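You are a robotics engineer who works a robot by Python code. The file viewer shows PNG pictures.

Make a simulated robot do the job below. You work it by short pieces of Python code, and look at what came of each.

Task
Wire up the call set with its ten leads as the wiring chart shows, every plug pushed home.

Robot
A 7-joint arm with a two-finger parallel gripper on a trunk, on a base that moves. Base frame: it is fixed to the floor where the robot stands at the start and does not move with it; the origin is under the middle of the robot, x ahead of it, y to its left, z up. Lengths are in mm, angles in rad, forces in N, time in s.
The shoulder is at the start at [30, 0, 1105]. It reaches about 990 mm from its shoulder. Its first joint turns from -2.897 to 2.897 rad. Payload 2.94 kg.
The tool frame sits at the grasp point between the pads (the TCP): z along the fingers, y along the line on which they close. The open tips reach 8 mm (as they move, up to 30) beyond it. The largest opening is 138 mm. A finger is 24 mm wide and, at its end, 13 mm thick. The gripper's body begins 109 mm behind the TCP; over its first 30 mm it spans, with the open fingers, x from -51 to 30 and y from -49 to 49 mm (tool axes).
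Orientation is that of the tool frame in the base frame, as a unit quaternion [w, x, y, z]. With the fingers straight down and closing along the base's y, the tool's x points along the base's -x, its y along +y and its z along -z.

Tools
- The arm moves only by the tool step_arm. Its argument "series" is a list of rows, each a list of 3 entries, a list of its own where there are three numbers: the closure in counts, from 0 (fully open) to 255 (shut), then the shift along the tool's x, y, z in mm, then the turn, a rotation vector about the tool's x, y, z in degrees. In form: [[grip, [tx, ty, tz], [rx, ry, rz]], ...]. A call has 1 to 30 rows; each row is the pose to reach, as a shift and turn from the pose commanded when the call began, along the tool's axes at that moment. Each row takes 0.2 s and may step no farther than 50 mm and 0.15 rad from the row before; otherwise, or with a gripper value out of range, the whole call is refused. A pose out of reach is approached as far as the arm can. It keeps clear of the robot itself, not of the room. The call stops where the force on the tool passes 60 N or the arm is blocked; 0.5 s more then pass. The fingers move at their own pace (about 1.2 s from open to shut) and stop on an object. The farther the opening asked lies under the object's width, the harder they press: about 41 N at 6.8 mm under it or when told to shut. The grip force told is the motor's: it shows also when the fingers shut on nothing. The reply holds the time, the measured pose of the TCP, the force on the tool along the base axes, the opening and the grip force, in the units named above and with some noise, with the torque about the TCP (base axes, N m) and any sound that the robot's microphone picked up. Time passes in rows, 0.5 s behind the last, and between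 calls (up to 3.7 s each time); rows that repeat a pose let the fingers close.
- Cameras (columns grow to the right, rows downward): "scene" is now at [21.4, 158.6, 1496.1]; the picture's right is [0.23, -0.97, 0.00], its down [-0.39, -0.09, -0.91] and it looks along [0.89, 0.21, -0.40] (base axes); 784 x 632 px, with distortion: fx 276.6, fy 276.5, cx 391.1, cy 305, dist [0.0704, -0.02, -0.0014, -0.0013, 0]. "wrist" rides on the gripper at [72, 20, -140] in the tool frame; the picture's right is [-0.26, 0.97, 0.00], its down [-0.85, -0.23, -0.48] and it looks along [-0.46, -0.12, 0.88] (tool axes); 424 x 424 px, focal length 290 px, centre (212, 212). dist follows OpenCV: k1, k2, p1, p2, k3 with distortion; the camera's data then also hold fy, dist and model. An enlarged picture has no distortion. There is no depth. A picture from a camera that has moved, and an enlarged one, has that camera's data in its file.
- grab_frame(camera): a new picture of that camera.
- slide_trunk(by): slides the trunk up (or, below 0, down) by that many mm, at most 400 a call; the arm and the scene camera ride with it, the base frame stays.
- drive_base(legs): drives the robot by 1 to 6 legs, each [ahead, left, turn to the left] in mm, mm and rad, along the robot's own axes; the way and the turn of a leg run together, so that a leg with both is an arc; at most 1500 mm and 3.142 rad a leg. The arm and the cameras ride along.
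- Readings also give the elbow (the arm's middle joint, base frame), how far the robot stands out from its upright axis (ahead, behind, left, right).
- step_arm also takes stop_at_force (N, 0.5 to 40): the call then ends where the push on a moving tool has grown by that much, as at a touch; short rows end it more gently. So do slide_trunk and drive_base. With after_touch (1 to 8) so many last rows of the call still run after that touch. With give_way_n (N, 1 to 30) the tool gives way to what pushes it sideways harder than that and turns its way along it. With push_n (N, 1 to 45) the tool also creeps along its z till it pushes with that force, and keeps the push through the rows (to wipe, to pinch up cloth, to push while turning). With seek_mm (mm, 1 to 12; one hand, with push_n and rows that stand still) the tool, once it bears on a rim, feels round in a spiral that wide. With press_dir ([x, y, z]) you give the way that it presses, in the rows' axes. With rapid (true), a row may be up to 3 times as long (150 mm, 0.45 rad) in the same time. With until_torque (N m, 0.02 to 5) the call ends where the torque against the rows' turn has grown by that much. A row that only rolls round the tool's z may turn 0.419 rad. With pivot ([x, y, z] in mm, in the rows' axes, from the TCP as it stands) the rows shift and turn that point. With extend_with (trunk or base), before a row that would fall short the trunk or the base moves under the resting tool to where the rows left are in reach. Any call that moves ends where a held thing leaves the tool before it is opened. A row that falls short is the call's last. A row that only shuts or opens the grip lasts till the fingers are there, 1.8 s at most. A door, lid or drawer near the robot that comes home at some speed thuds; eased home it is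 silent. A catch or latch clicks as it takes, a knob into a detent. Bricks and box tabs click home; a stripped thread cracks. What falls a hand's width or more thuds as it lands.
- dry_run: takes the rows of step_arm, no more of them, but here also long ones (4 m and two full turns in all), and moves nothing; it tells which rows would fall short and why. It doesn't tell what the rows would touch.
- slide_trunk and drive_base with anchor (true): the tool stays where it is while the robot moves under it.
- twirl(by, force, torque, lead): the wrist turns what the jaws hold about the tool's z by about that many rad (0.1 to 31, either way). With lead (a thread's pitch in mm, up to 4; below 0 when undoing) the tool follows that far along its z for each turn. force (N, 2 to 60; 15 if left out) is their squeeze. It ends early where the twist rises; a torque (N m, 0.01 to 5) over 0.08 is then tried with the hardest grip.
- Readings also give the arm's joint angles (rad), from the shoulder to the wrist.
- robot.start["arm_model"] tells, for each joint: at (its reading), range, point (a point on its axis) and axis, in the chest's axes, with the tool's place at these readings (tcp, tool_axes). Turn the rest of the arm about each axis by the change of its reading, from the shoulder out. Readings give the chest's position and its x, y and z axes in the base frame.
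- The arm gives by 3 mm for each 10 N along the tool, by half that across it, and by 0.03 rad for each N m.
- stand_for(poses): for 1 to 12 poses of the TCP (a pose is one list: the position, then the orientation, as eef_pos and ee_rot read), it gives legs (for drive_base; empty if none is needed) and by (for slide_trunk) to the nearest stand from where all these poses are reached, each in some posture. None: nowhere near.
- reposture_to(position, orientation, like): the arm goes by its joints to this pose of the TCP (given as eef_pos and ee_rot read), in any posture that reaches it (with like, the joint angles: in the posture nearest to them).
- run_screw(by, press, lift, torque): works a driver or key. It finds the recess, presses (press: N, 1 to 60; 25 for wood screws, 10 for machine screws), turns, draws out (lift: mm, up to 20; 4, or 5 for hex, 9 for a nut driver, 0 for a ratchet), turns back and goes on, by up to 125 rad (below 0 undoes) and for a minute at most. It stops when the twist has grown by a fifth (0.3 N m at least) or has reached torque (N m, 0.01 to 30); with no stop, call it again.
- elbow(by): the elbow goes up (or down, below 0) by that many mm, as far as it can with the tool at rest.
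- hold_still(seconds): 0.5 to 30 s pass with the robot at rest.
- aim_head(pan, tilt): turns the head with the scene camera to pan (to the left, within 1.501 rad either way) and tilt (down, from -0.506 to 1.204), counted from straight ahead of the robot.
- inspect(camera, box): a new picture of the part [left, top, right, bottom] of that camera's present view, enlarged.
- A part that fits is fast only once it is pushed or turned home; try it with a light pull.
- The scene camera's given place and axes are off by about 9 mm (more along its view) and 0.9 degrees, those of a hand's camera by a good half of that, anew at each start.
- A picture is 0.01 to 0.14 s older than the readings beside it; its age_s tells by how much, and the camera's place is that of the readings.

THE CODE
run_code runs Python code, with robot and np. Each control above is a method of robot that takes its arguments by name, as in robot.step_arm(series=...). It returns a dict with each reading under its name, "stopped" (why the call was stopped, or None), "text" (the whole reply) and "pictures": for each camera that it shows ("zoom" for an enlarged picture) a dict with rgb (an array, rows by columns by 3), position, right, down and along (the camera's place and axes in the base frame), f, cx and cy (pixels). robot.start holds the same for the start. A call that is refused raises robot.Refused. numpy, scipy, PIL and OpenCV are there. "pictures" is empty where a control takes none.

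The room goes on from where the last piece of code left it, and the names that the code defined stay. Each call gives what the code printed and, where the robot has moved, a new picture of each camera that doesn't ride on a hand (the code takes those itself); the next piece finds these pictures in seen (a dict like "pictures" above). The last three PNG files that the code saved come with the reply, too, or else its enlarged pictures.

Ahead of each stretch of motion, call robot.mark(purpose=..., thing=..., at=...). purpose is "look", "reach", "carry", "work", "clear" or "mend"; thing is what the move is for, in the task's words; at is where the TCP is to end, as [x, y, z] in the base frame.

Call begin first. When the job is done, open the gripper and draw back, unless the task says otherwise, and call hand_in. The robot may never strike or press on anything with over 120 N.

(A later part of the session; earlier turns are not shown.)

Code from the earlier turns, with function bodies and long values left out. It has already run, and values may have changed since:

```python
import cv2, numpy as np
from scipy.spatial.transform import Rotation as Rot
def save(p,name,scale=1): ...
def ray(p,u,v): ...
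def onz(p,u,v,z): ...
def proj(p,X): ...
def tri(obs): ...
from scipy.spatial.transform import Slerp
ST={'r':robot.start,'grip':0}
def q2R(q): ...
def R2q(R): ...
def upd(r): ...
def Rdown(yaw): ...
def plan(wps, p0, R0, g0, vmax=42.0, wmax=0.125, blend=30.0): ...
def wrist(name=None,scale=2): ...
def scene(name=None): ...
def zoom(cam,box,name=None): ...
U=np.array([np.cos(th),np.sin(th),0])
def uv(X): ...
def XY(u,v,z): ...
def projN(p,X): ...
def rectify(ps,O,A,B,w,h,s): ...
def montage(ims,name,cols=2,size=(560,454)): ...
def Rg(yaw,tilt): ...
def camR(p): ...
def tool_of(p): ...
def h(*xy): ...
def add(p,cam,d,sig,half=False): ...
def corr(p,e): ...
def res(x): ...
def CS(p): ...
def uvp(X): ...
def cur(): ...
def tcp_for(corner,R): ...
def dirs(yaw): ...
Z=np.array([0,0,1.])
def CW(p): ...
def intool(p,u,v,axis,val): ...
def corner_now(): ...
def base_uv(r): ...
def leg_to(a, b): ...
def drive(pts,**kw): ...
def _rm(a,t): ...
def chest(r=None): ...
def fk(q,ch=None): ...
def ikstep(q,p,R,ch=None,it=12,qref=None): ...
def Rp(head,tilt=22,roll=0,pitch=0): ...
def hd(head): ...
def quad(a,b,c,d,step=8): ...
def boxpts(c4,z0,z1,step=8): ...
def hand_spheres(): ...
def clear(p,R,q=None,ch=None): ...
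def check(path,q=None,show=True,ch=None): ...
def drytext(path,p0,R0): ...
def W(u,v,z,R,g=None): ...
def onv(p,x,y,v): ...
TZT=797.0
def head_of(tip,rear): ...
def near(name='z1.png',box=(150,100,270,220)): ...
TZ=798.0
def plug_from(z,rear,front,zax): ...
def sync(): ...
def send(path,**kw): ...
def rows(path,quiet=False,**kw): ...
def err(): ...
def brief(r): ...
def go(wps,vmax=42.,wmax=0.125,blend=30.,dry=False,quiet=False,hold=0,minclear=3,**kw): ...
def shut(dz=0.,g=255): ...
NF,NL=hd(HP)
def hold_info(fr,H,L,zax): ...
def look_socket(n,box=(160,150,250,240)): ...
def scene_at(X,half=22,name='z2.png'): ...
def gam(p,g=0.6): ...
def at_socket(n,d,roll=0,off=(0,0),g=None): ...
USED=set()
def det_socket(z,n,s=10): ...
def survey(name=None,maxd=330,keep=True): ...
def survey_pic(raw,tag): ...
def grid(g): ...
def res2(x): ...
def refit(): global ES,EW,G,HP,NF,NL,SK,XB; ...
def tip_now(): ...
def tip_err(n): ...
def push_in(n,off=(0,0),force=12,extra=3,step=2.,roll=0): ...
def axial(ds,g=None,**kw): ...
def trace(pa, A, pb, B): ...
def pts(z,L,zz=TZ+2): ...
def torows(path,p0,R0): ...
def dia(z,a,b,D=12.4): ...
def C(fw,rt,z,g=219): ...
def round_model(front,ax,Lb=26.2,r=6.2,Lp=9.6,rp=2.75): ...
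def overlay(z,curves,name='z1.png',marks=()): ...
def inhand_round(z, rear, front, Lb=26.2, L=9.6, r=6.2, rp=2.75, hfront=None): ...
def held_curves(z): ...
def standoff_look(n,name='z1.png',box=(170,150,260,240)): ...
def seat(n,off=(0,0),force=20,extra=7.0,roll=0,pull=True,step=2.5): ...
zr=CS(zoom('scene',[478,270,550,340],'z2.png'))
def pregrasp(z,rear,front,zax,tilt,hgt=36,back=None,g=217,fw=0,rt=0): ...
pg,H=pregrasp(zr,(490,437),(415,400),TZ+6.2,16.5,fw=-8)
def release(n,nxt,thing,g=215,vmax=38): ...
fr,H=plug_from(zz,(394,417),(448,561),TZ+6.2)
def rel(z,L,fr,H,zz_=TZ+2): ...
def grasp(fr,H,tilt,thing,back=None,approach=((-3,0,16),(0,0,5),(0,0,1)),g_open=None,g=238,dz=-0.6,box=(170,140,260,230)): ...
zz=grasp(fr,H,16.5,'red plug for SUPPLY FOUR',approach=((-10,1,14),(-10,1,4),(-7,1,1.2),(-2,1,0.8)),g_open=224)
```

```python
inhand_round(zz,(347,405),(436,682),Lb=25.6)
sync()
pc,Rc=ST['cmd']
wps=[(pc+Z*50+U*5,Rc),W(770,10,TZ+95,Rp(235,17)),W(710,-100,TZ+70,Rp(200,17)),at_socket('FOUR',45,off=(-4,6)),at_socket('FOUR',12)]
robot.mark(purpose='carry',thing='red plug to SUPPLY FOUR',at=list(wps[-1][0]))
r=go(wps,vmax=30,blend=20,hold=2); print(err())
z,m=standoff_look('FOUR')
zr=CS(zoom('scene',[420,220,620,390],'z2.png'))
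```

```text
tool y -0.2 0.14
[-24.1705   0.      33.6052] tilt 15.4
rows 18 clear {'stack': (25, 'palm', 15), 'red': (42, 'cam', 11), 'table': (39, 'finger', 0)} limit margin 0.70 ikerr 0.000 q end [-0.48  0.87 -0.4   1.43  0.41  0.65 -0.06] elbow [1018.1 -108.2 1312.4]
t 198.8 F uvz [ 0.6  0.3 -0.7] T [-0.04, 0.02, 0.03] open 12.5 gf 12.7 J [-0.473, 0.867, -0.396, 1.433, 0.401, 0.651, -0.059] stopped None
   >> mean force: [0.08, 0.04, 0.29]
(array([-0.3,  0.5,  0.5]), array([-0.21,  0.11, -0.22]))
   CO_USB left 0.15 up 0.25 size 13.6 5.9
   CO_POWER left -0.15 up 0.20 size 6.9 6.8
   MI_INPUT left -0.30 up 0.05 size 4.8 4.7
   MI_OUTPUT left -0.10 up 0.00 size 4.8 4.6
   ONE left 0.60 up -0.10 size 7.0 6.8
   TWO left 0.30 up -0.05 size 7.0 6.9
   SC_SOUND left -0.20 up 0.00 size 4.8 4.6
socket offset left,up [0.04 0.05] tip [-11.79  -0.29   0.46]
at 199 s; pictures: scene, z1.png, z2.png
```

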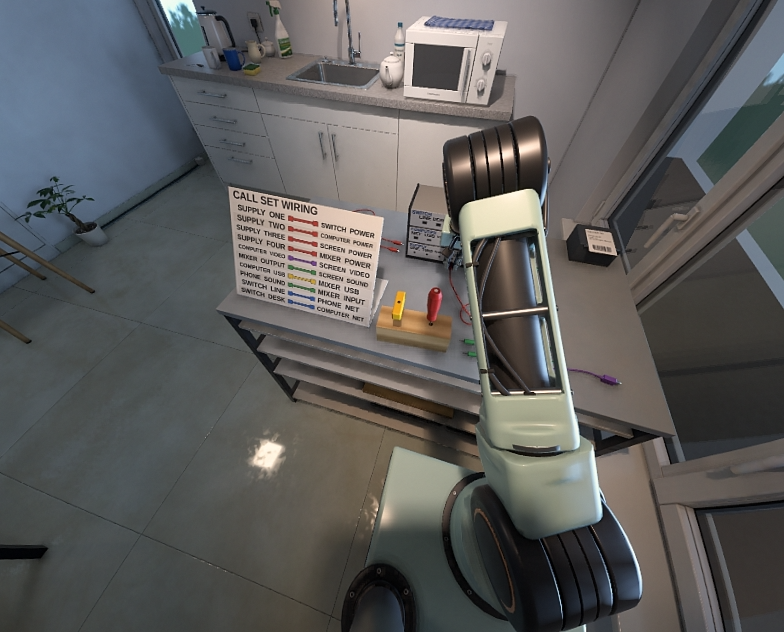

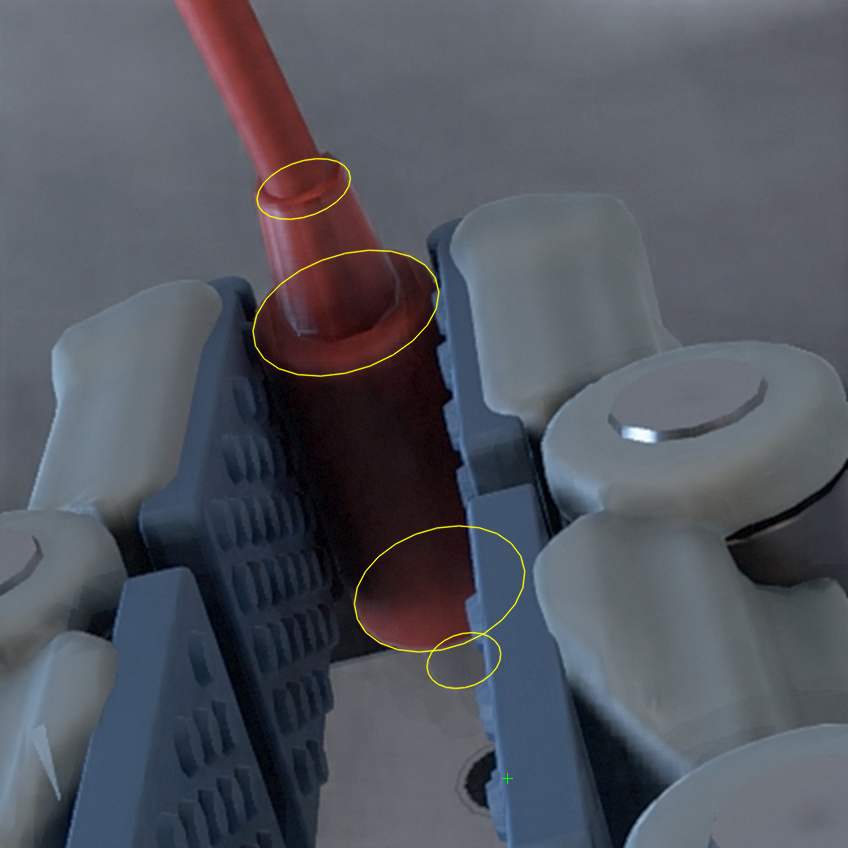

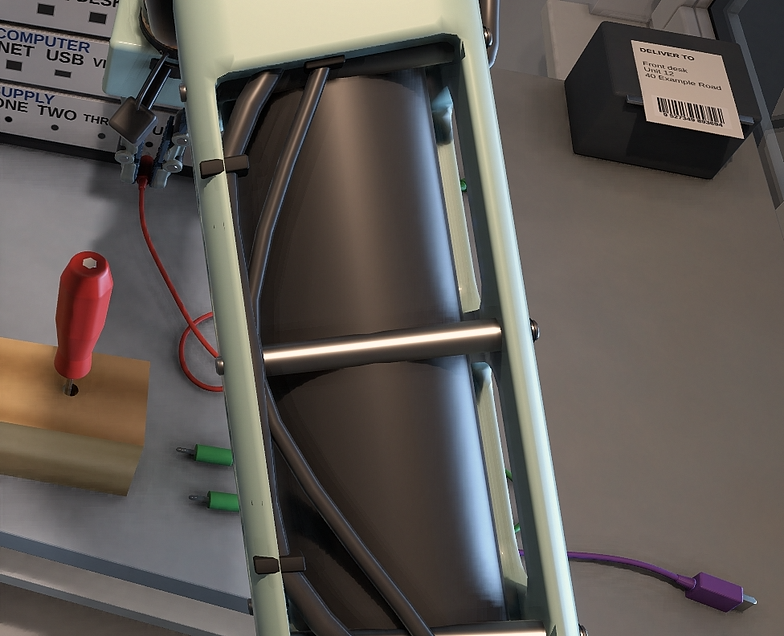

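```python
ok=seat('FOUR',off=m)
```

```text
t 201.2 F uvz [13.1  1.6  0.6] T [0.14, -0.18, 0.0] open 12.5 gf 13.2 J [-0.445, 0.941, -0.398, 1.288, 0.394, 0.738, -0.031] stopped None
   >> heard: snap
pushed: tip [10.96  1.12 -0.93] SNAP
t 202.1 F uvz [-1.8  0.  -0.5] T [-0.02, 0.03, 0.0] open 12.5 gf 12.4 J [-0.456, 0.923, -0.4, 1.328, 0.394, 0.695, -0.035] stopped None
pulled: tip [11.72 -1.05 -2.46] force along 1.8
at 202 s; pictures: scene
```

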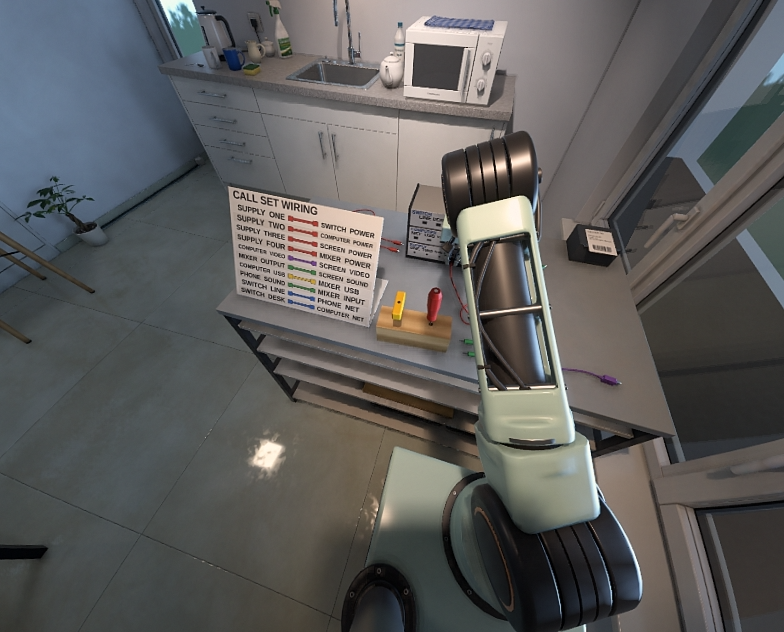

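```python
r=release('FOUR',[W(670,-110,TZ+110,Rp(175,14),215),W(725,30,TZ+140,Rp(150,8),215),W(730,100,TZ+115,Rp(135,5),215)],'blue lead lying over the red plug')
Wd=CW(wrist('w.png')); zr=CS(zoom('scene',[440,240,600,380],'z2.png'))
```

```text
rows 15 clear {'stack': (3, 'palm', 0), 'table': (59, 'finger', 0)} limit margin 0.99 ikerr 0.000 q end [-0.3   0.72 -0.68  1.54  0.46  0.98  0.34] elbow [1033.8  -39.3 1359.2]
t 205.7 F uvz [ 0.1 -0.1 -0.4] T [0.0, 0.01, -0.01] open 21.6 gf 0.1 J [-0.293, 0.712, -0.667, 1.534, 0.45, 0.988, 0.34] stopped None
(array([-1.3, -0.5, -1.4]), array([ 0.04,  0.3 , -0.22]))
at 206 s; pictures: scene, w.png, z2.png
```

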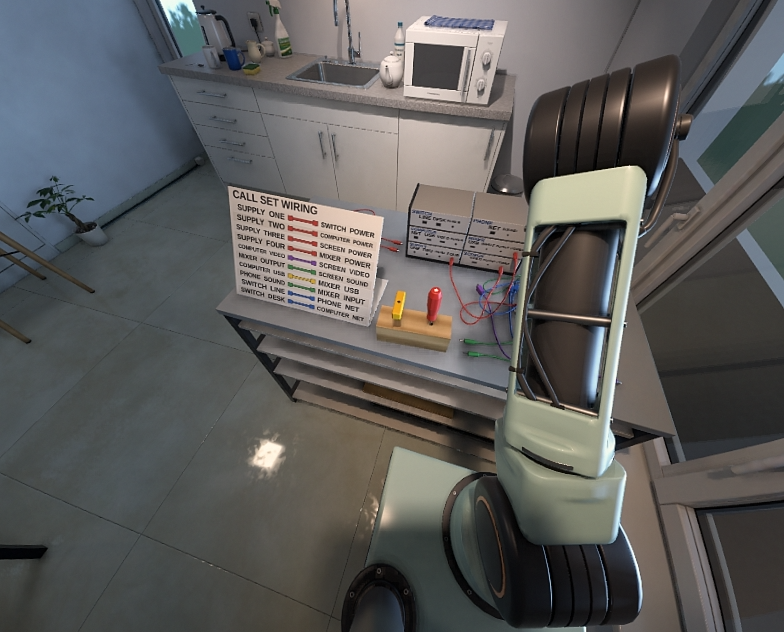

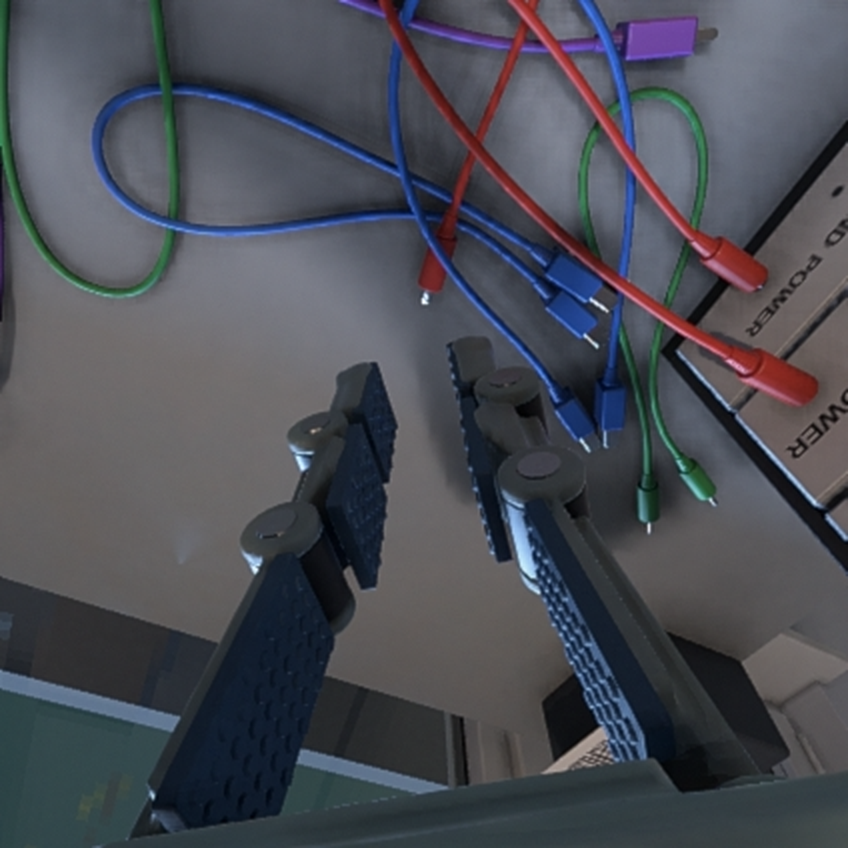

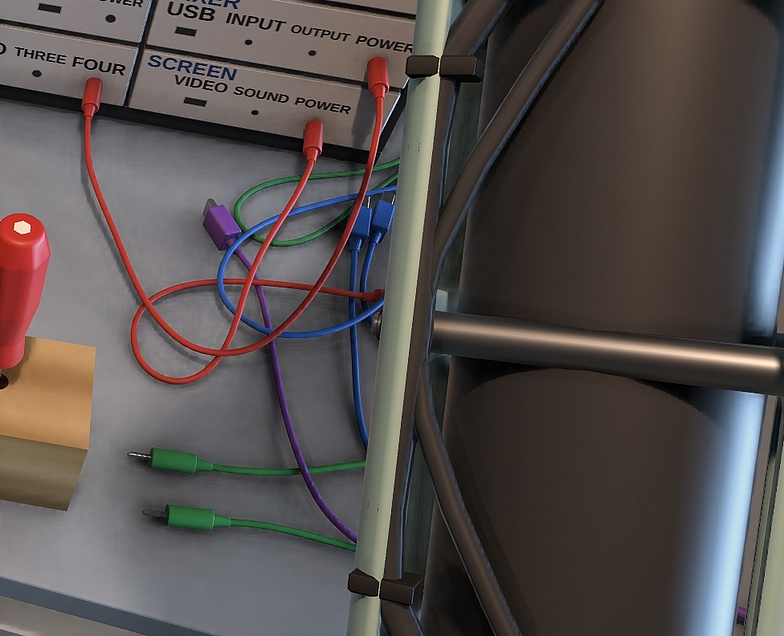

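```python
print('red2');trace(Wd,[h(*x) for x in [(392,20),(420,80),(470,140),(540,215),(620,283)]],zr,[(225,353),(262,342),(300,312),(335,265),(360,215),(374,160),(380,100)])
print('blueF');trace(Wd,[h(*x) for x in [(408,12),(396,60),(394,110),(402,170),(418,220)]],zr,[(240,320),(265,332),(290,336),(325,332),(360,318),(384,303)])
print('red1 socket strand');trace(Wd,[h(*x) for x in [(522,8),(570,75),(620,145),(670,212)]],zr,[(225,352),(243,305),(258,260),(285,210),(312,165)])
pts(Wd,[h(*x) for x in [(440,255),(480,305),(520,350),(555,395),(585,448),(612,380),(605,445)]],TZ+9)
print('red plug',end=' ');pts(Wd,[h(*x) for x in [(425,303),(431,288),(442,240),(455,205),(490,120),(525,30)]],TZ+7)
print('blueL',end=' ');pts(Wd,[h(*x) for x in [(300,125),(380,168),(470,212),(545,258),(600,305),(300,225),(400,215),(540,285),(593,343)]],TZ+4)
```

```text
red2
[772.7  29.4 969. ] 0.0
[760.8  36.7 840.5] 0.0
[748.   39.3 928.6] 0.0
[656.   64.1 705.3] 0.0
[682.9  50.7 903.2] 0.1
blueF
[774.6  20.8 810.9] 0.1
[771.1  36.3 810.5] 0.0
[763.6  51.5 810. ] 0.0
[750.   69.3 812. ] 0.1
[733.8  83.7 810.9] 0.0
red1 socket strand
[741.5   1.4 835.6] 0.0
[714.5   8.1 831.9] 0.0
[682.9  16.5 830.2] 0.0
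[657.4  25.8 848.7] 0.0
[(716.6, 93.0), (687.1, 104.1), (656.0, 114.1), (624.2, 126.4), (587.9, 145.8), (603.4, 104.1), (579.2, 138.5)]
red plug [(710.4, 117.2), (711.7, 109.2), (719.0, 87.1), (722.0, 71.0), (727.3, 35.1), (732.9, 2.5)]
blueL [(794.7, 76.8), (758.0, 74.8), (714.0, 70.6), (671.6, 70.4), (633.5, 75.6), (778.2, 114.3), (740.8, 87.7), (665.8, 82.3), (623.2, 93.5)]
at 206 s; pictures: none, as the robot has not moved
```

```python
Rb=Rp(124,3); f_,l_=hd(124); pc_=XY(753.5,64.5,0)-f_*12
def Wc(c,z,R,g=None): return (tcp_for(np.array([c[0],c[1],z]),R),R,g)
robot.mark(purpose='mend',thing='blue lead on the heap',at=list(Wc(pc_,804.5,Rb)[0]))
r=go([Wc(pc_-l_*4,TZ+55,Rb,224),Wc(pc_-l_*1,TZ+22,Rb,226)],vmax=30,blend=10,hold=1); print(err())
zz=near(box=(140,100,280,240))
```

```text
rows 6 clear {'table': (48, 'finger', 4)} limit margin 0.86 ikerr 0.000 q end [-0.37  0.8  -0.63  1.7   0.57  0.8   0.5 ] elbow [1018.7  -64.7 1333.9]
t 207.1 F uvz [ 0.6 -0.7 -0.2] T [0.02, 0.02, -0.03] open 16.9 gf 0.1 J [-0.367, 0.812, -0.639, 1.688, 0.583, 0.808, 0.492] stopped None
(array([-2.9,  1. , -0.2]), array([-0.02,  0.15, -0.05]))
at 207 s; pictures: scene, z1.png
```

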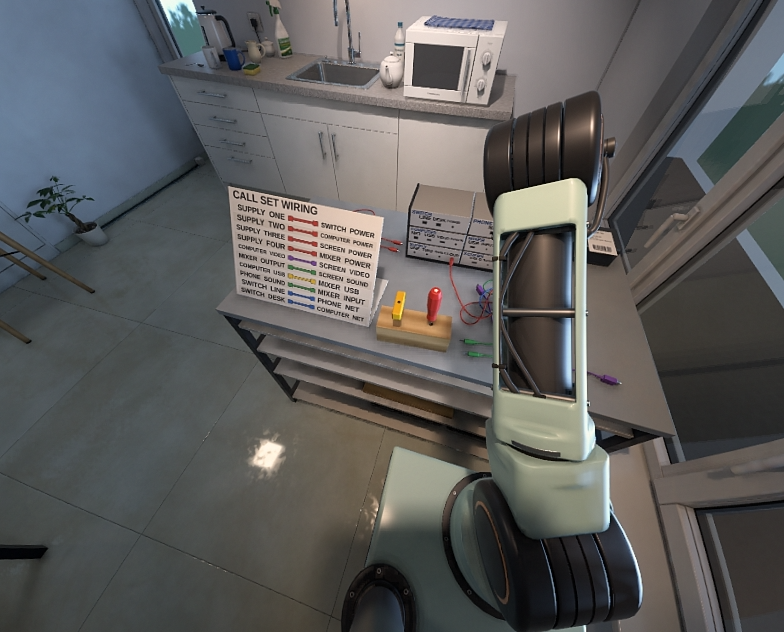

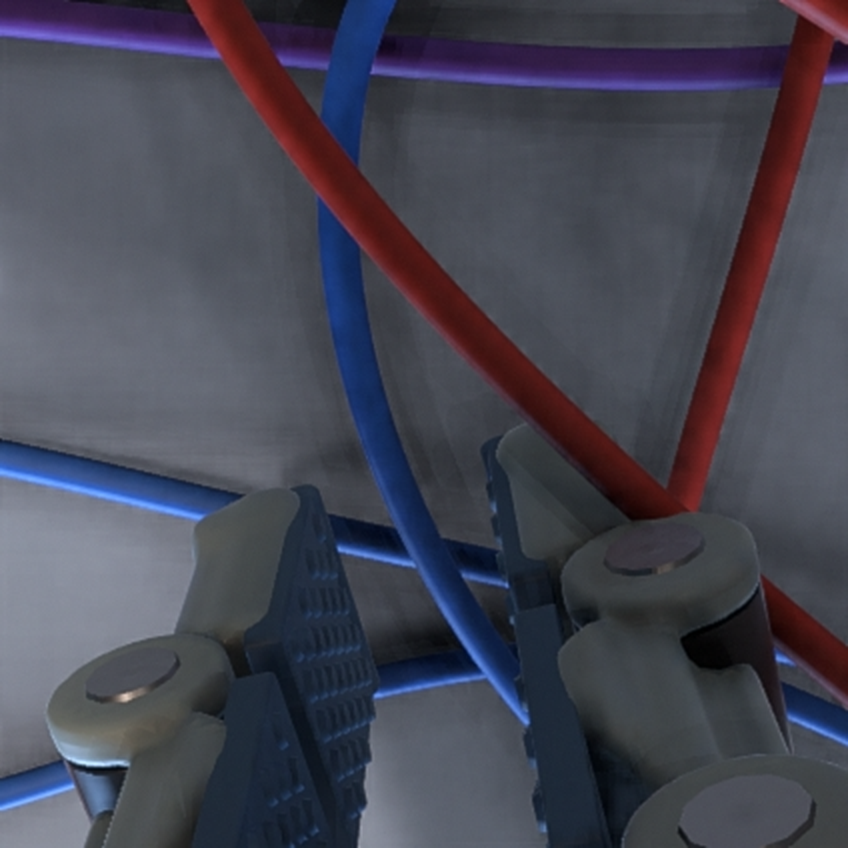

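```python
pc,Rc=ST['cmd']; dz=corner_now()[2]-804.5
r=rows([(pc-Z*dz*0.6,Rc,228),(pc-Z*dz,Rc,230),(pc-Z*dz,Rc,255),(pc-Z*dz,Rc,255)])
if r['opening']>1.2:
    wps=[W(765,75,TZ+45,Rp(124,3)),W(760,140,TZ+170,Rp(115,2,8)),W(715,205,TZ+300,Rp(100,1,20))]
    robot.mark(purpose='mend',thing='blue lead off the heap',at=list(wps[-1][0]))
    r=go(wps,vmax=22)
Wd=CW(wrist('w.png')); zr=CS(zoom('scene',[440,200,680,400],'z2.png'))
```

```text
t 209.2 F uvz [ 0.5  0.2 -0.6] T [0.02, -0.01, -0.01] open 2.0 gf 41.1 J [-0.354, 0.836, -0.618, 1.693, 0.599, 0.777, 0.478] stopped None
   >> mean force: [-0.67, -0.16, -0.17]
rows 17 clear {'table': (42, 'finger', 0)} limit margin 0.85 ikerr 0.000 q end [-0.14  0.48 -0.84  1.43  0.63  1.16  0.64] elbow [1095.7   19.1 1413.2]
t 213.2 F uvz [-0.3  0.2 -0.3] T [0.01, 0.02, 0.0] open 2.0 gf 41.1 J [-0.134, 0.489, -0.846, 1.414, 0.639, 1.173, 0.639] stopped None
at 214 s; pictures: scene, w.png, z2.png
```

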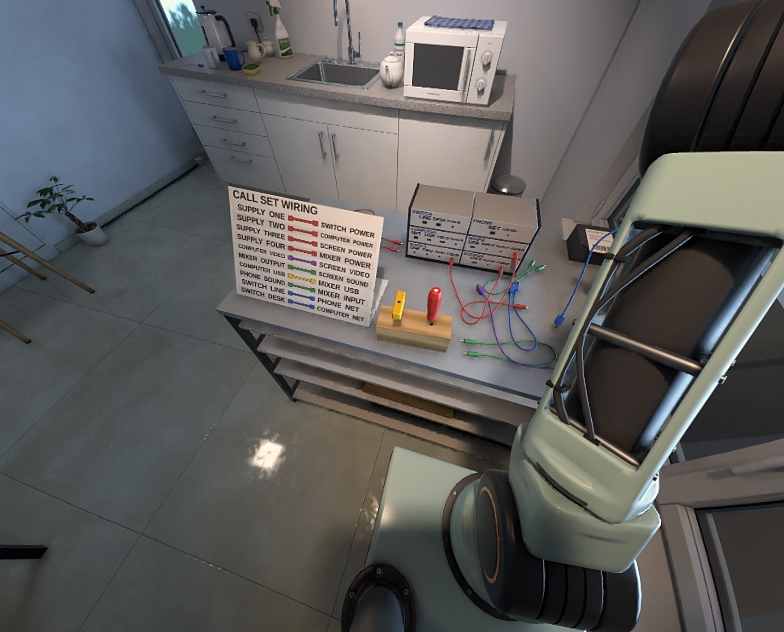

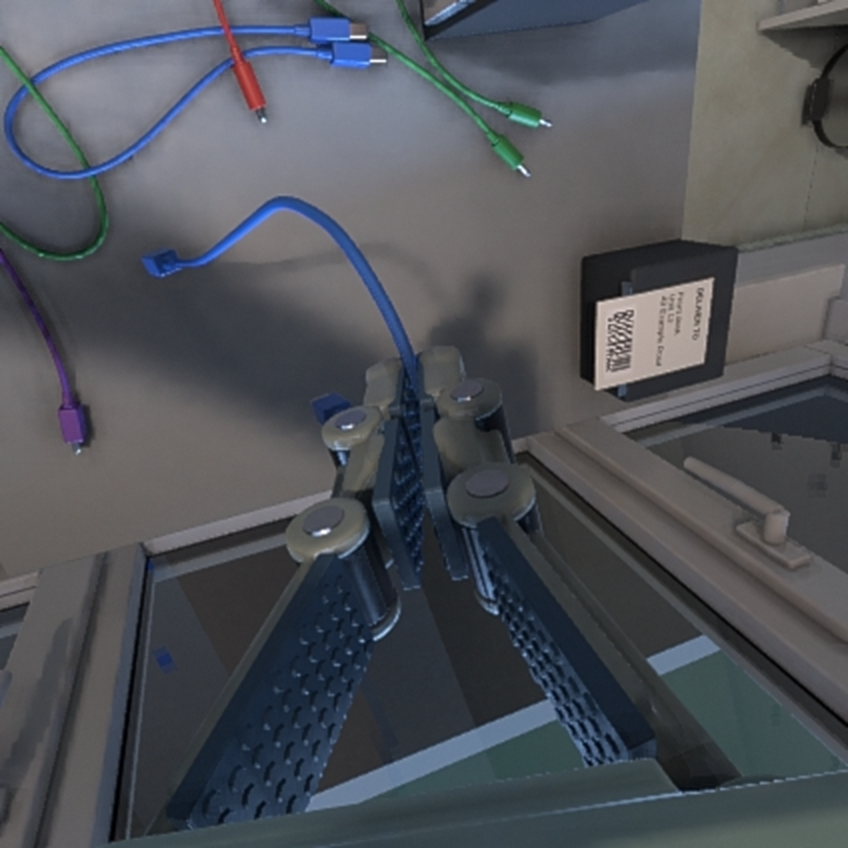

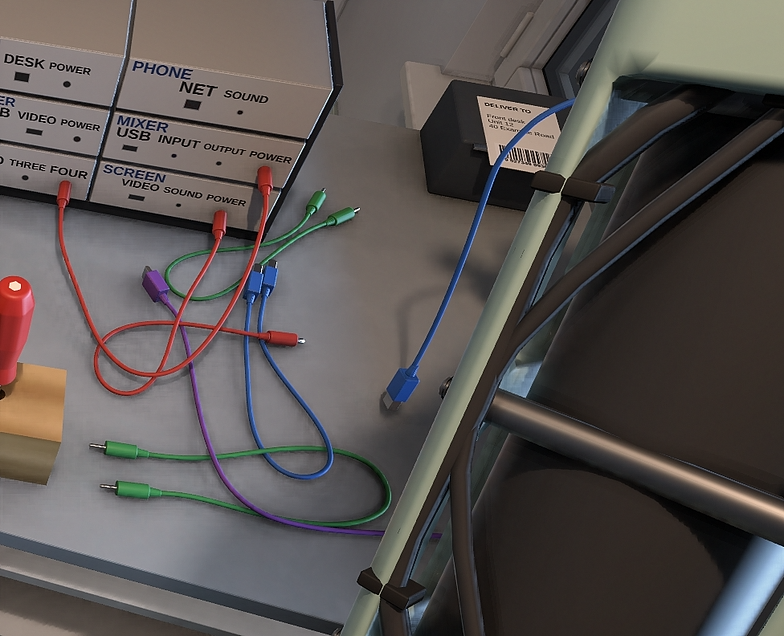

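```python
wps=[W(640,260,TZ+345,Rp(92,0,34)),W(535,300,TZ+335,Rp(90,0,46)),W(560,302,TZ+295,Rp(90,0,43)),W(640,305,TZ+225,Rp(90,0,32)),W(680,305,TZ+110,Rp(90,0,18)),W(760,308,TZ+35,Rp(90,0,8)),W(858,310,TZ+10,Rp(90,0,2))]
robot.mark(purpose='mend',thing='blue lead, laid in the free lane',at=list(wps[-1][0]))
r=go(wps,vmax=28,blend=18)
Wd=CW(wrist('w.png')); zr=CS(zoom('scene',[440,200,680,400],'z2.png'))
```

```text
rows 26 clear {'table': (34, 'finger', 25)} limit margin 0.82 ikerr 0.000 q end [ 0.1   0.87 -0.77  1.74  0.82  0.85  0.35] elbow [ 994.9   68.3 1318.1]
t 220.0 F uvz [0.3 0.4 0. ] T [0.0, -0.02, 0.0] open 2.0 gf 40.9 J [0.11, 0.859, -0.759, 1.74, 0.803, 0.846, 0.353] stopped None
at 220 s; pictures: scene, w.png, z2.png
```

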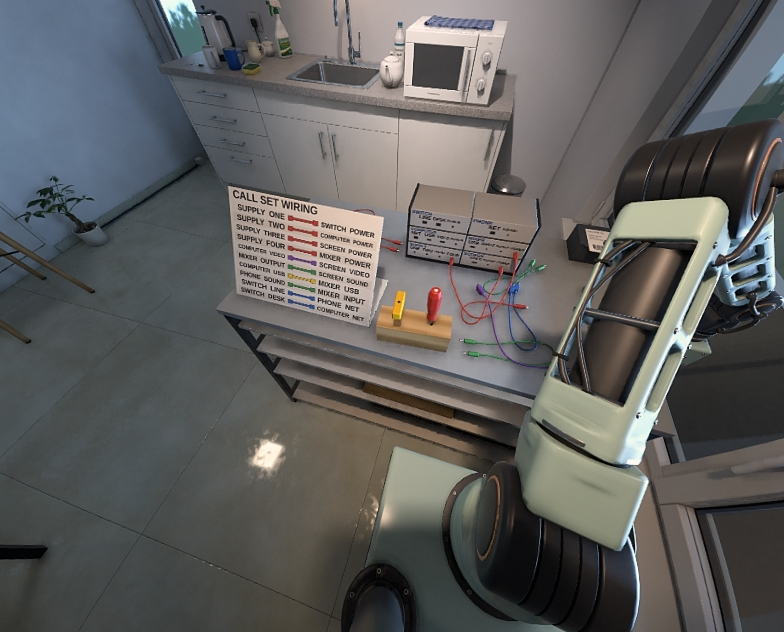

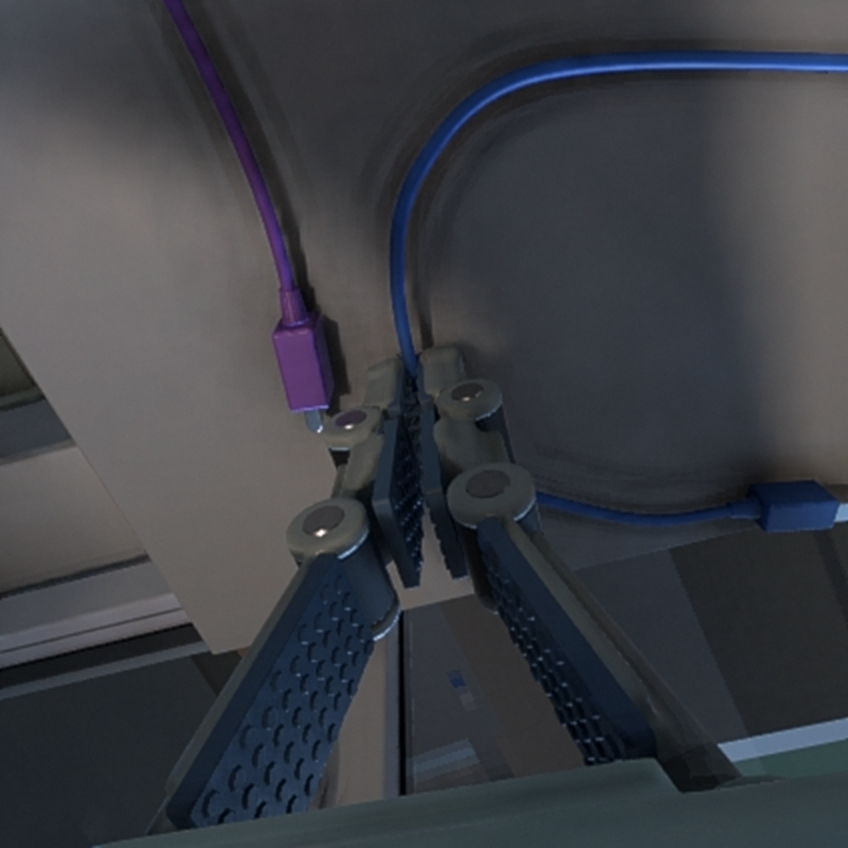

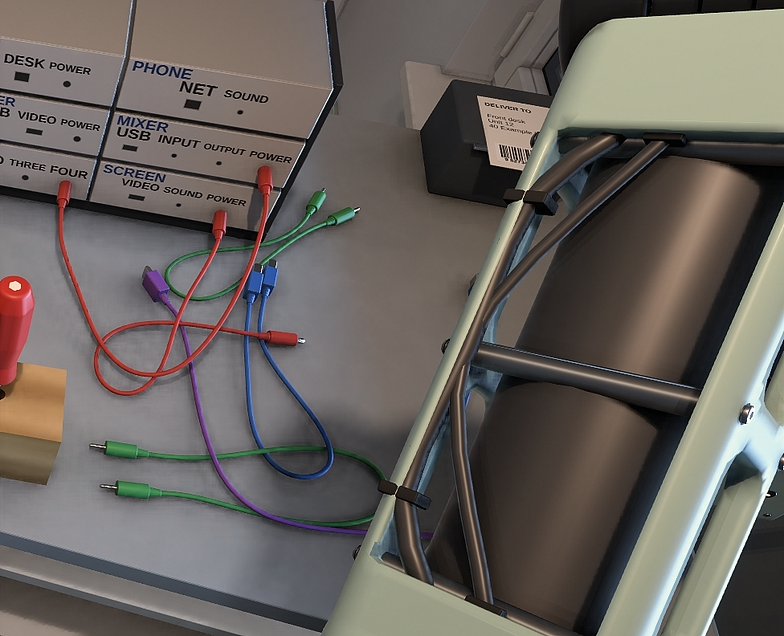

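```python
pts(Wd,[h(*x) for x in [(757,505),(835,505),(640,520),(545,498)]],TZ+8); pts(Wd,[h(*x) for x in [(600,562),(700,538),(848,62),(600,65)]],TZ)
print('purple A');pts(Wd,[h(*x) for x in [(274,335),(322,326),(333,402),(290,411)]],TZ+17.8)
zr1=CS(zoom('scene',[448,280,538,335],'z2.png'))
```

```text
[(748.7, 406.3), (719.6, 414.7), (792.2, 400.8), (825.3, 380.8)]
[(807.5, 424.8), (766.8, 423.9), (722.0, 267.1), (788.2, 251.0)]
purple A
[(893.9, 294.2), (879.7, 295.3), (884.4, 319.2), (898.2, 318.6)]
at 220 s; pictures: z2.png
```

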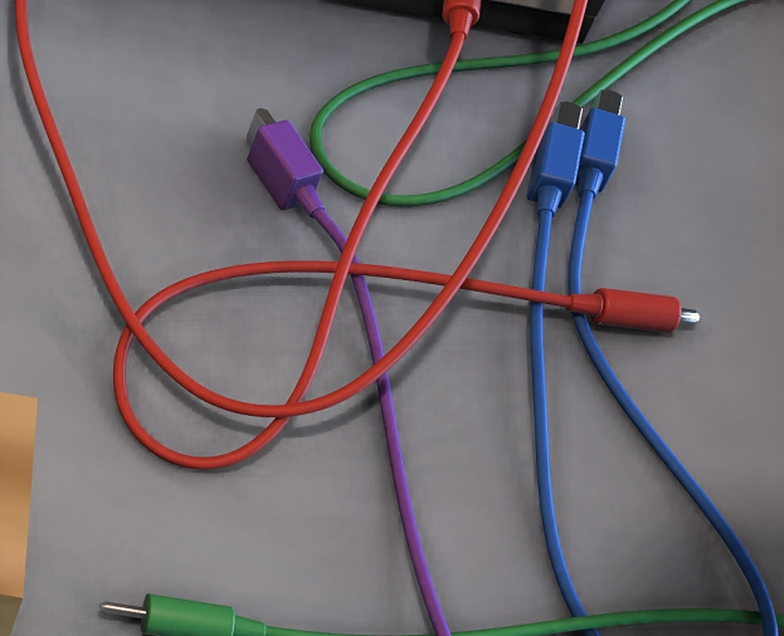

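```python
r=go([W(866,245,TZ+10,Rp(106,0,2))],vmax=20,quiet=True)
pc,Rc=ST['cmd']
robot.mark(purpose='clear',thing='blue lead',at=list(pc+Z*30))
r=rows([(pc-Z*3,Rc,228),(pc-Z*1,Rc,222)],quiet=True)
pts(zr1,[(170,290),(210,273),(250,268),(300,266),(345,268)],TZ+3)
Rb=Rp(102,0.5); f_,l_=hd(102); pc_=onz(zr1,250,268,TZ+3)-f_*12
robot.mark(purpose='mend',thing='red lead for SUPPLY THREE',at=list(Wc(pc_,TZT,Rb)[0]))
r=go([(pc+Z*50,Rc,222),W(800,110,TZ+130,Rp(104,0)),Wc(pc_,TZ+80,Rb),Wc(pc_,TZ+20,Rb,224)],blend=25,hold=1); print(err())
zz=near(box=(130,90,290,250)); zr=CS(zoom('scene',[440,200,680,400],'z2.png'))
```

```text
[(753.2, -49.3), (741.5, -37.1), (735.1, -24.1), (728.9, -7.7), (725.1, 7.3)]
rows 13 clear {'table': (45, 'finger', 11)} limit margin 0.68 ikerr 0.000 q end [-0.56  0.92 -0.75  1.58  0.72  0.94  0.96] elbow [1020.1 -122.9 1303.1]
t 225.2 F uvz [-0.7  0.1 -0.3] T [0.01, 0.01, 0.04] open 17.0 gf 0.0 J [-0.552, 0.909, -0.74, 1.574, 0.707, 0.939, 0.969] stopped None
(array([-0.8,  1.2, -0.2]), array([-0.14, -0.14, -0.12]))
at 225 s; pictures: scene, z1.png, z2.png
```

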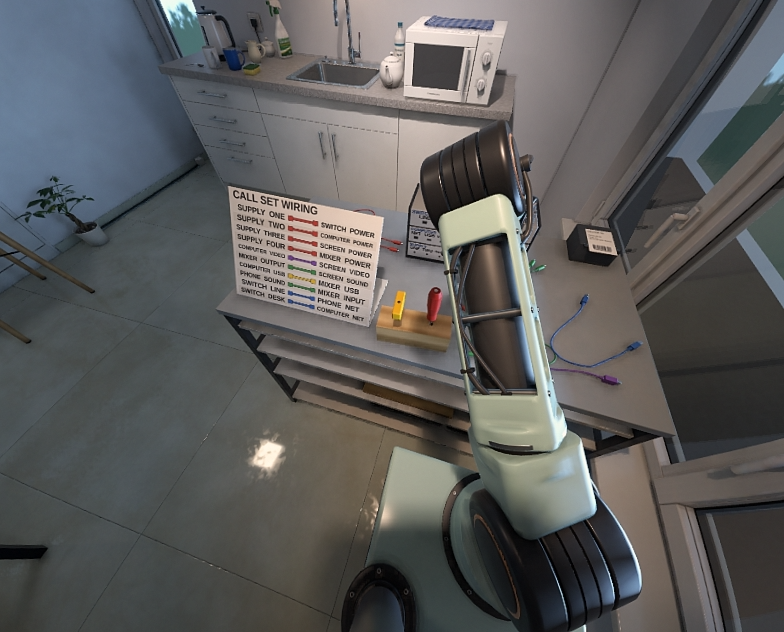

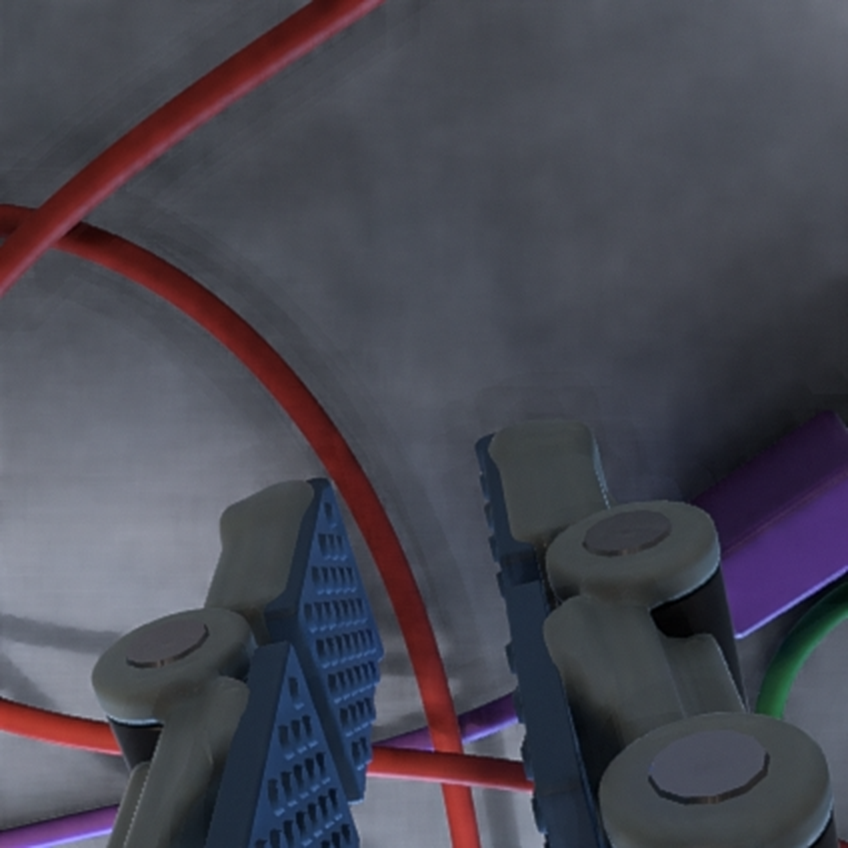

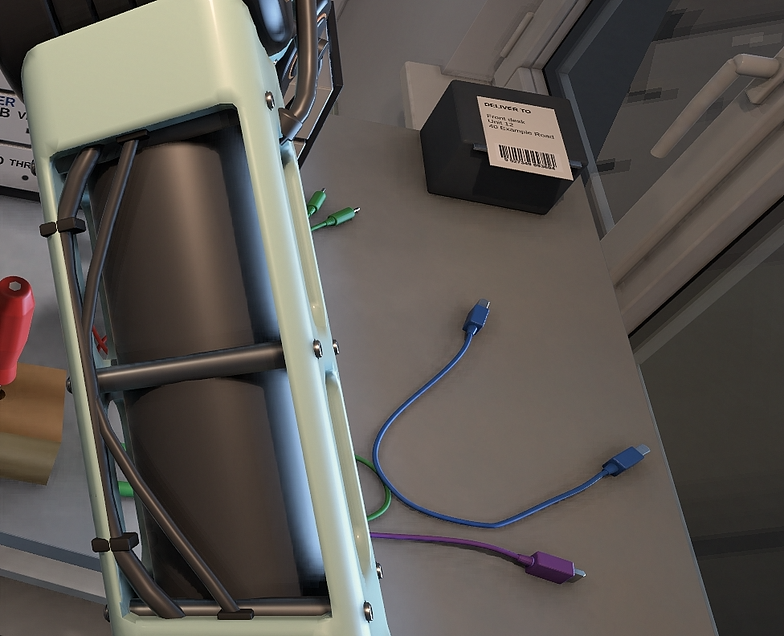

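```python
P=[onz(zz,*h(*x),TZ+3.5) for x in [(240,345),(300,410),(350,490),(395,580),(425,660)]]; print([uvp(x) for x in P])
H=head_of(P[3],P[0]); mid=(P[1]+P[2])/2; print(H)
Rb=Rp(H,0.5); f_,l_=hd(H); c=mid-f_*12
pc,Rc=ST['cmd']; pm,Rm=cur(); dp=(pc-pm)*0.8
A=lambda z,g:(Wc(c,z,Rb)[0]+dp,Rb,g)
r=rows([A(TZT+11,226),A(TZT+4,226),A(TZT+0.5,226),A(TZT-1.2,226),A(TZT-1.2,255),A(TZT-1.2,255)]); print(uvp(corner_now()))
if r['opening']>1.2:
    wps=[W(735,-20,TZ+45,Rp(H-5,2)),W(735,-35,TZ+100,Rp(105,3)),W(728,-120,TZ+105,Rp(98,3))]
    robot.mark(purpose='mend',thing='red lead for SUPPLY THREE, drawn clear',at=list(W(722,-185,TZ+12,Rp(95,2))[0]))
    r=go(wps,vmax=20,blend=15)
Wd=CW(wrist('w.png')); zr=CS(zoom('scene',[420,220,620,390],'z2.png'))
```

```text
[array([756.3, -44. , 801.5]), array([749.6, -35.2, 801.5]), array([744.2, -24. , 801.5]), array([739.1, -10.7, 801.5]), array([735.7,   1.8, 801.5])]
117.2369455395073
Traceback (most recent call last):
  File "code93", line 6, in <module>
    r=rows([A(TZT+11,226),A(TZT+4,226),A(TZT+0.5,226),A(TZT-1.2,226),A(TZT-1.2,255),A(TZT-1.2,255)]); print(uvp(corner_now()))
  File "code54", line 10, in rows
    r=send(path,**kw)
  File "code54", line 5, in send
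    r=upd(robot.step_arm(series=rs,**kw)); ST['grip']=rs[-1][0]
          ~~~~~~~~~~~~~~^^^^^^^^^^^^^^^^
Refused: row 1 steps farther than a row can; nothing moved
at 225 s; pictures: scene
```

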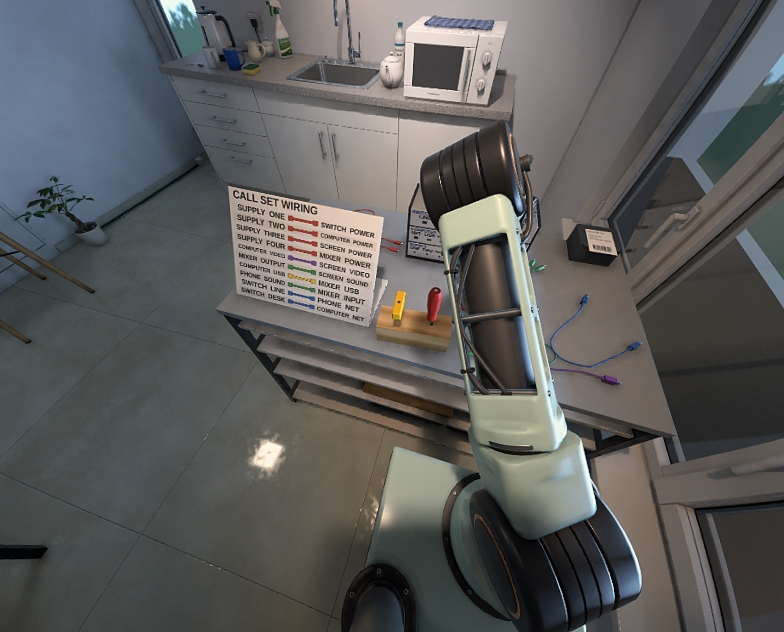

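```python
def densify(path):
    p0,R0=ST['cmd']; g0=ST['grip']; out=[]
    for p,R,g in path:
        n=int(max(1,np.ceil(np.linalg.norm(p-p0)/48),np.ceil((R0.inv()*R).magnitude()/0.145)))
        sl=Slerp([0,1],Rot.concatenate([R0,R]))
        for k in range(1,n+1): out.append((p0+(p-p0)*k/n,sl(k/n),g if k==n else g0))
        p0,R0,g0=p,R,g
    return out
def rows(path,quiet=False,**kw):
    r=send(densify(path),**kw)
    if not quiet: brief(r)
    return r
r=rows([A(TZT+11,226),A(TZT+4,226),A(TZT+0.5,226),A(TZT-1.2,226),A(TZT-1.2,255),A(TZT-1.2,255)]); print(uvp(corner_now()))
if r['opening']>1.2:
    wps=[W(742,-25,TZ+45,Rp(H-5,2)),W(738,-38,TZ+100,Rp(105,3)),W(728,-120,TZ+105,Rp(98,3))]
    robot.mark(purpose='mend',thing='red lead for SUPPLY THREE, drawn clear',at=list(W(722,-185,TZ+12,Rp(95,2))[0]))
    r=go(wps,vmax=20,blend=15)
Wd=CW(wrist('w.png')); zr=CS(zoom('scene',[420,220,620,390],'z2.png'))
```

```text
t 227.5 F uvz [0.  0.3 0.1] T [0.02, 0.04, 0.0] open 1.5 gf 40.5 J [-0.541, 0.901, -0.677, 1.63, 0.691, 0.86, 0.71] stopped None
   >> mean force: [-0.37, 0.27, 0.09]
[752.5 -41.6 796.7]
rows 11 clear {'table': (32, 'finger', 0)} limit margin 0.86 ikerr 0.000 q end [-0.75  0.87 -0.86  1.42  0.63  1.15  1.28] elbow [1059.4 -159.6 1319. ]
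t 230.2 F uvz [-0.6 -0.1  0.5] T [-0.02, 0.0, 0.01] open 1.5 gf 41.3 J [-0.749, 0.866, -0.862, 1.424, 0.627, 1.143, 1.278] stopped None
at 230 s; pictures: scene, w.png, z2.png
```

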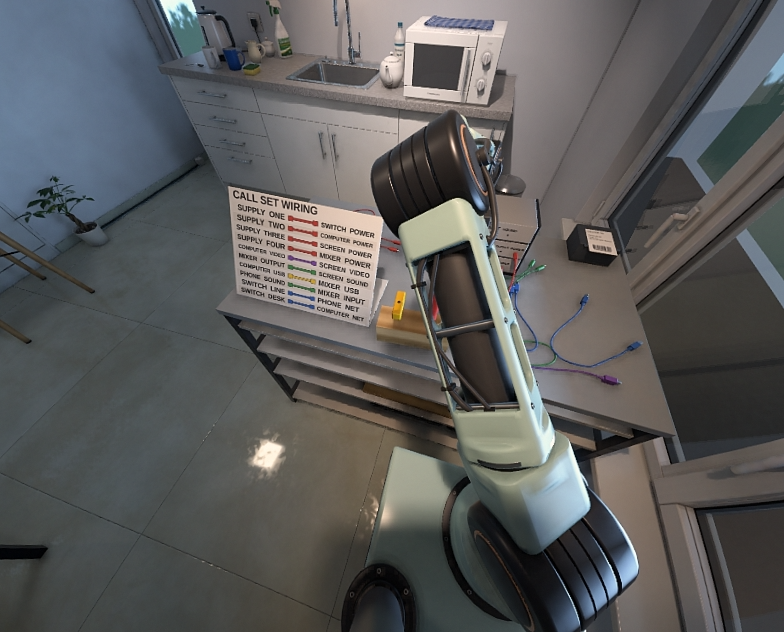

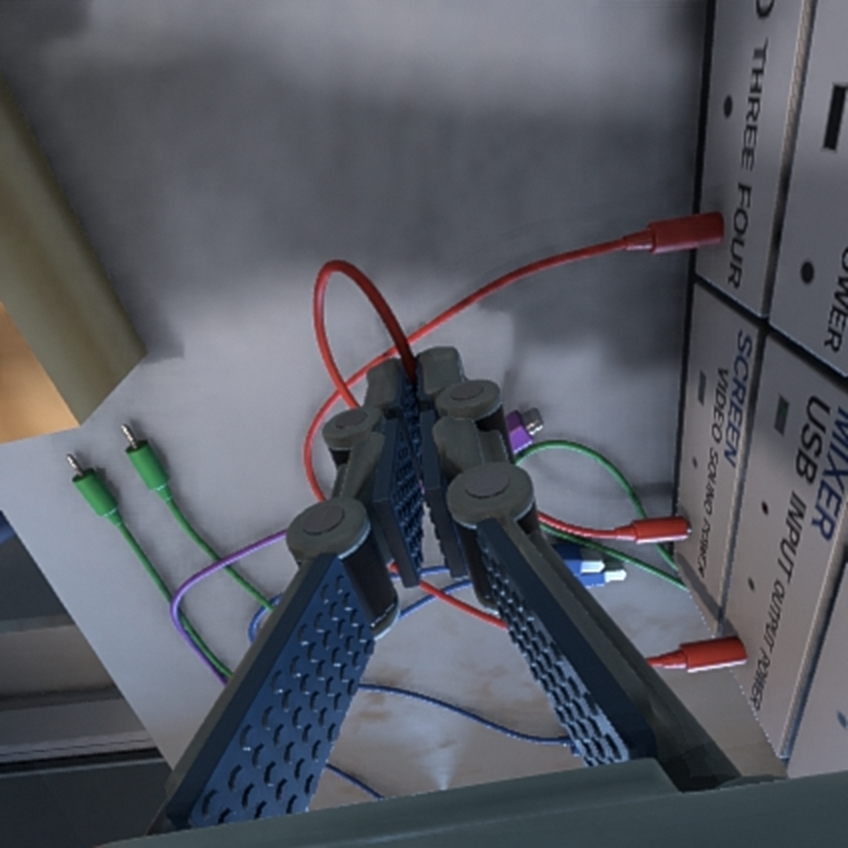

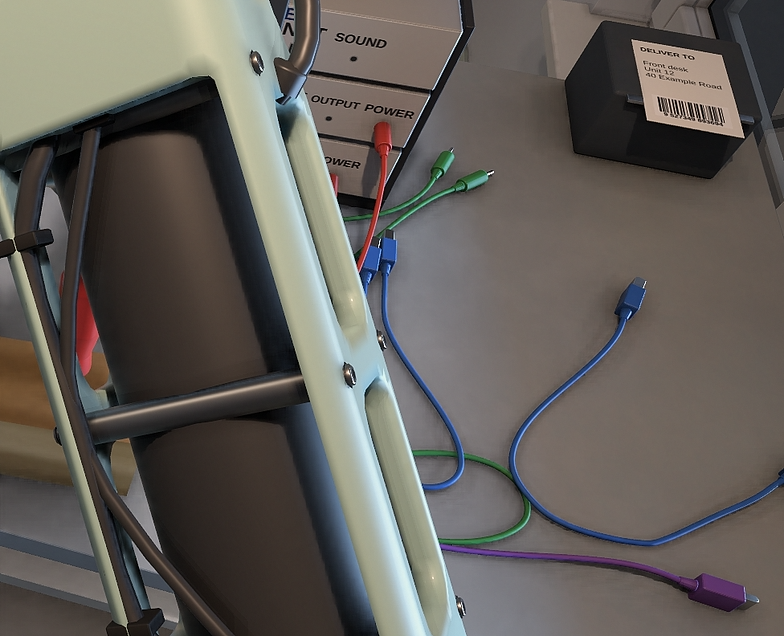

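```python
robot.mark(purpose='look',thing='red plug hanging from the hand',at=list(cur()[0]))
r=upd(robot.elbow(by=150)); brief(r); print(uvp(np.array(r['elbow'])),err())
zr=CS(zoom('scene',[410,220,560,350],'z2.png'))
```

```text
t 231.7 F uvz [-0.1  0.1 -0.1] T [-0.01, 0.02, -0.03] open 1.5 gf 40.5 J [-0.417, 0.714, -0.295, 1.422, 0.169, 1.035, 1.566] stopped None
   >> out of reach, approached as far as the arm can: row 1
[1044.1  -79.6 1355.4] (array([-1.6,  0.7, -0.6]), array([-0.05,  0.24, -0.12]))
at 232 s; pictures: scene, z2.png
```

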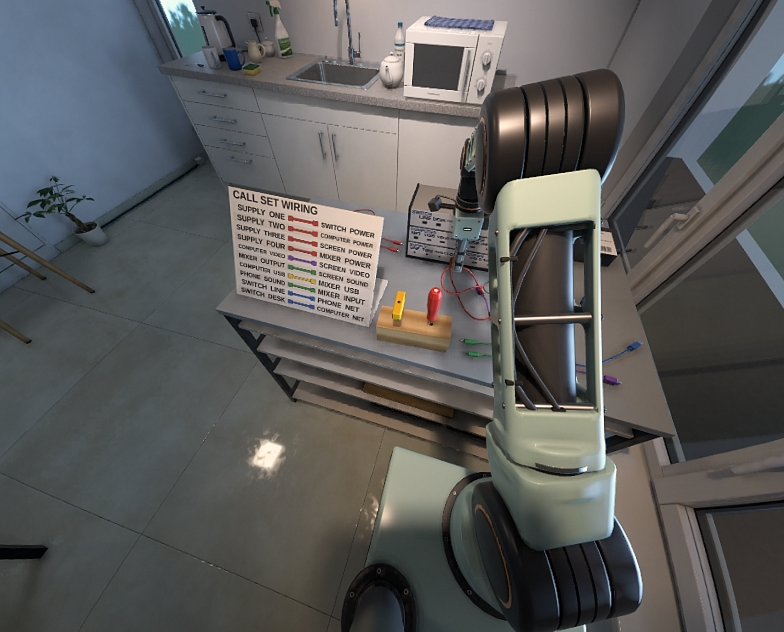

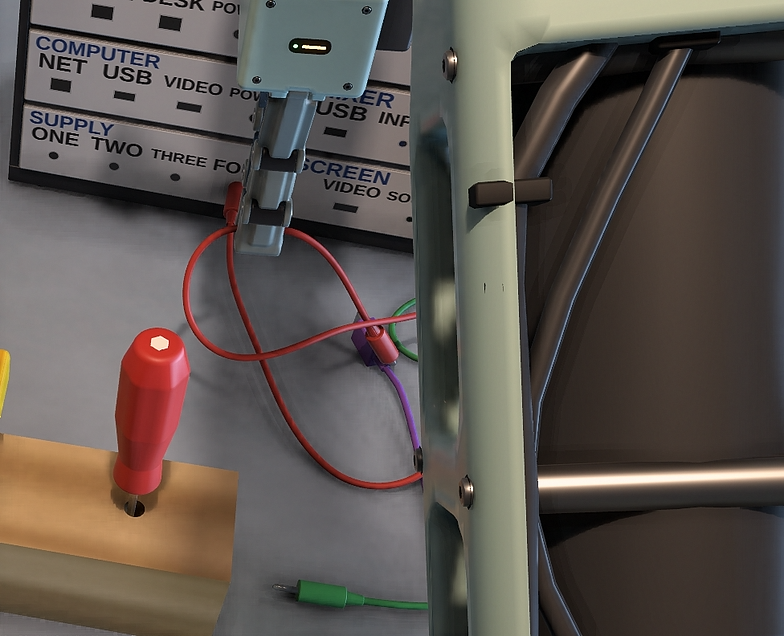

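```python
sync()
wps=[W(735,-118,TZ+150,Rp(115,3)),W(745,-115,TZ+172,Rp(140,3))]
robot.mark(purpose='mend',thing='red lead for SUPPLY THREE, drawn clear',at=list(wps[-1][0]))
r=go(wps,vmax=18,wmax=0.1,blend=15,hold=2)
Wd=CW(wrist('w.png')); zr=CS(zoom('scene',[410,200,560,330],'z2.png'))
```

```text
rows 11 clear {} limit margin 0.90 ikerr 0.000 q end [-0.33  0.57 -0.15  1.44  0.04  1.1   0.92] elbow [1072.5  -48.5 1388.8]
t 233.9 F uvz [-0.5  0.5 -1.3] T [0.0, 0.02, 0.01] open 2.1 gf 40.9 J [-0.34, 0.565, -0.157, 1.447, 0.04, 1.105, 0.925] stopped None
   >> mean force: [-0.2, -0.06, -0.29]
at 234 s; pictures: scene, w.png, z2.png
```

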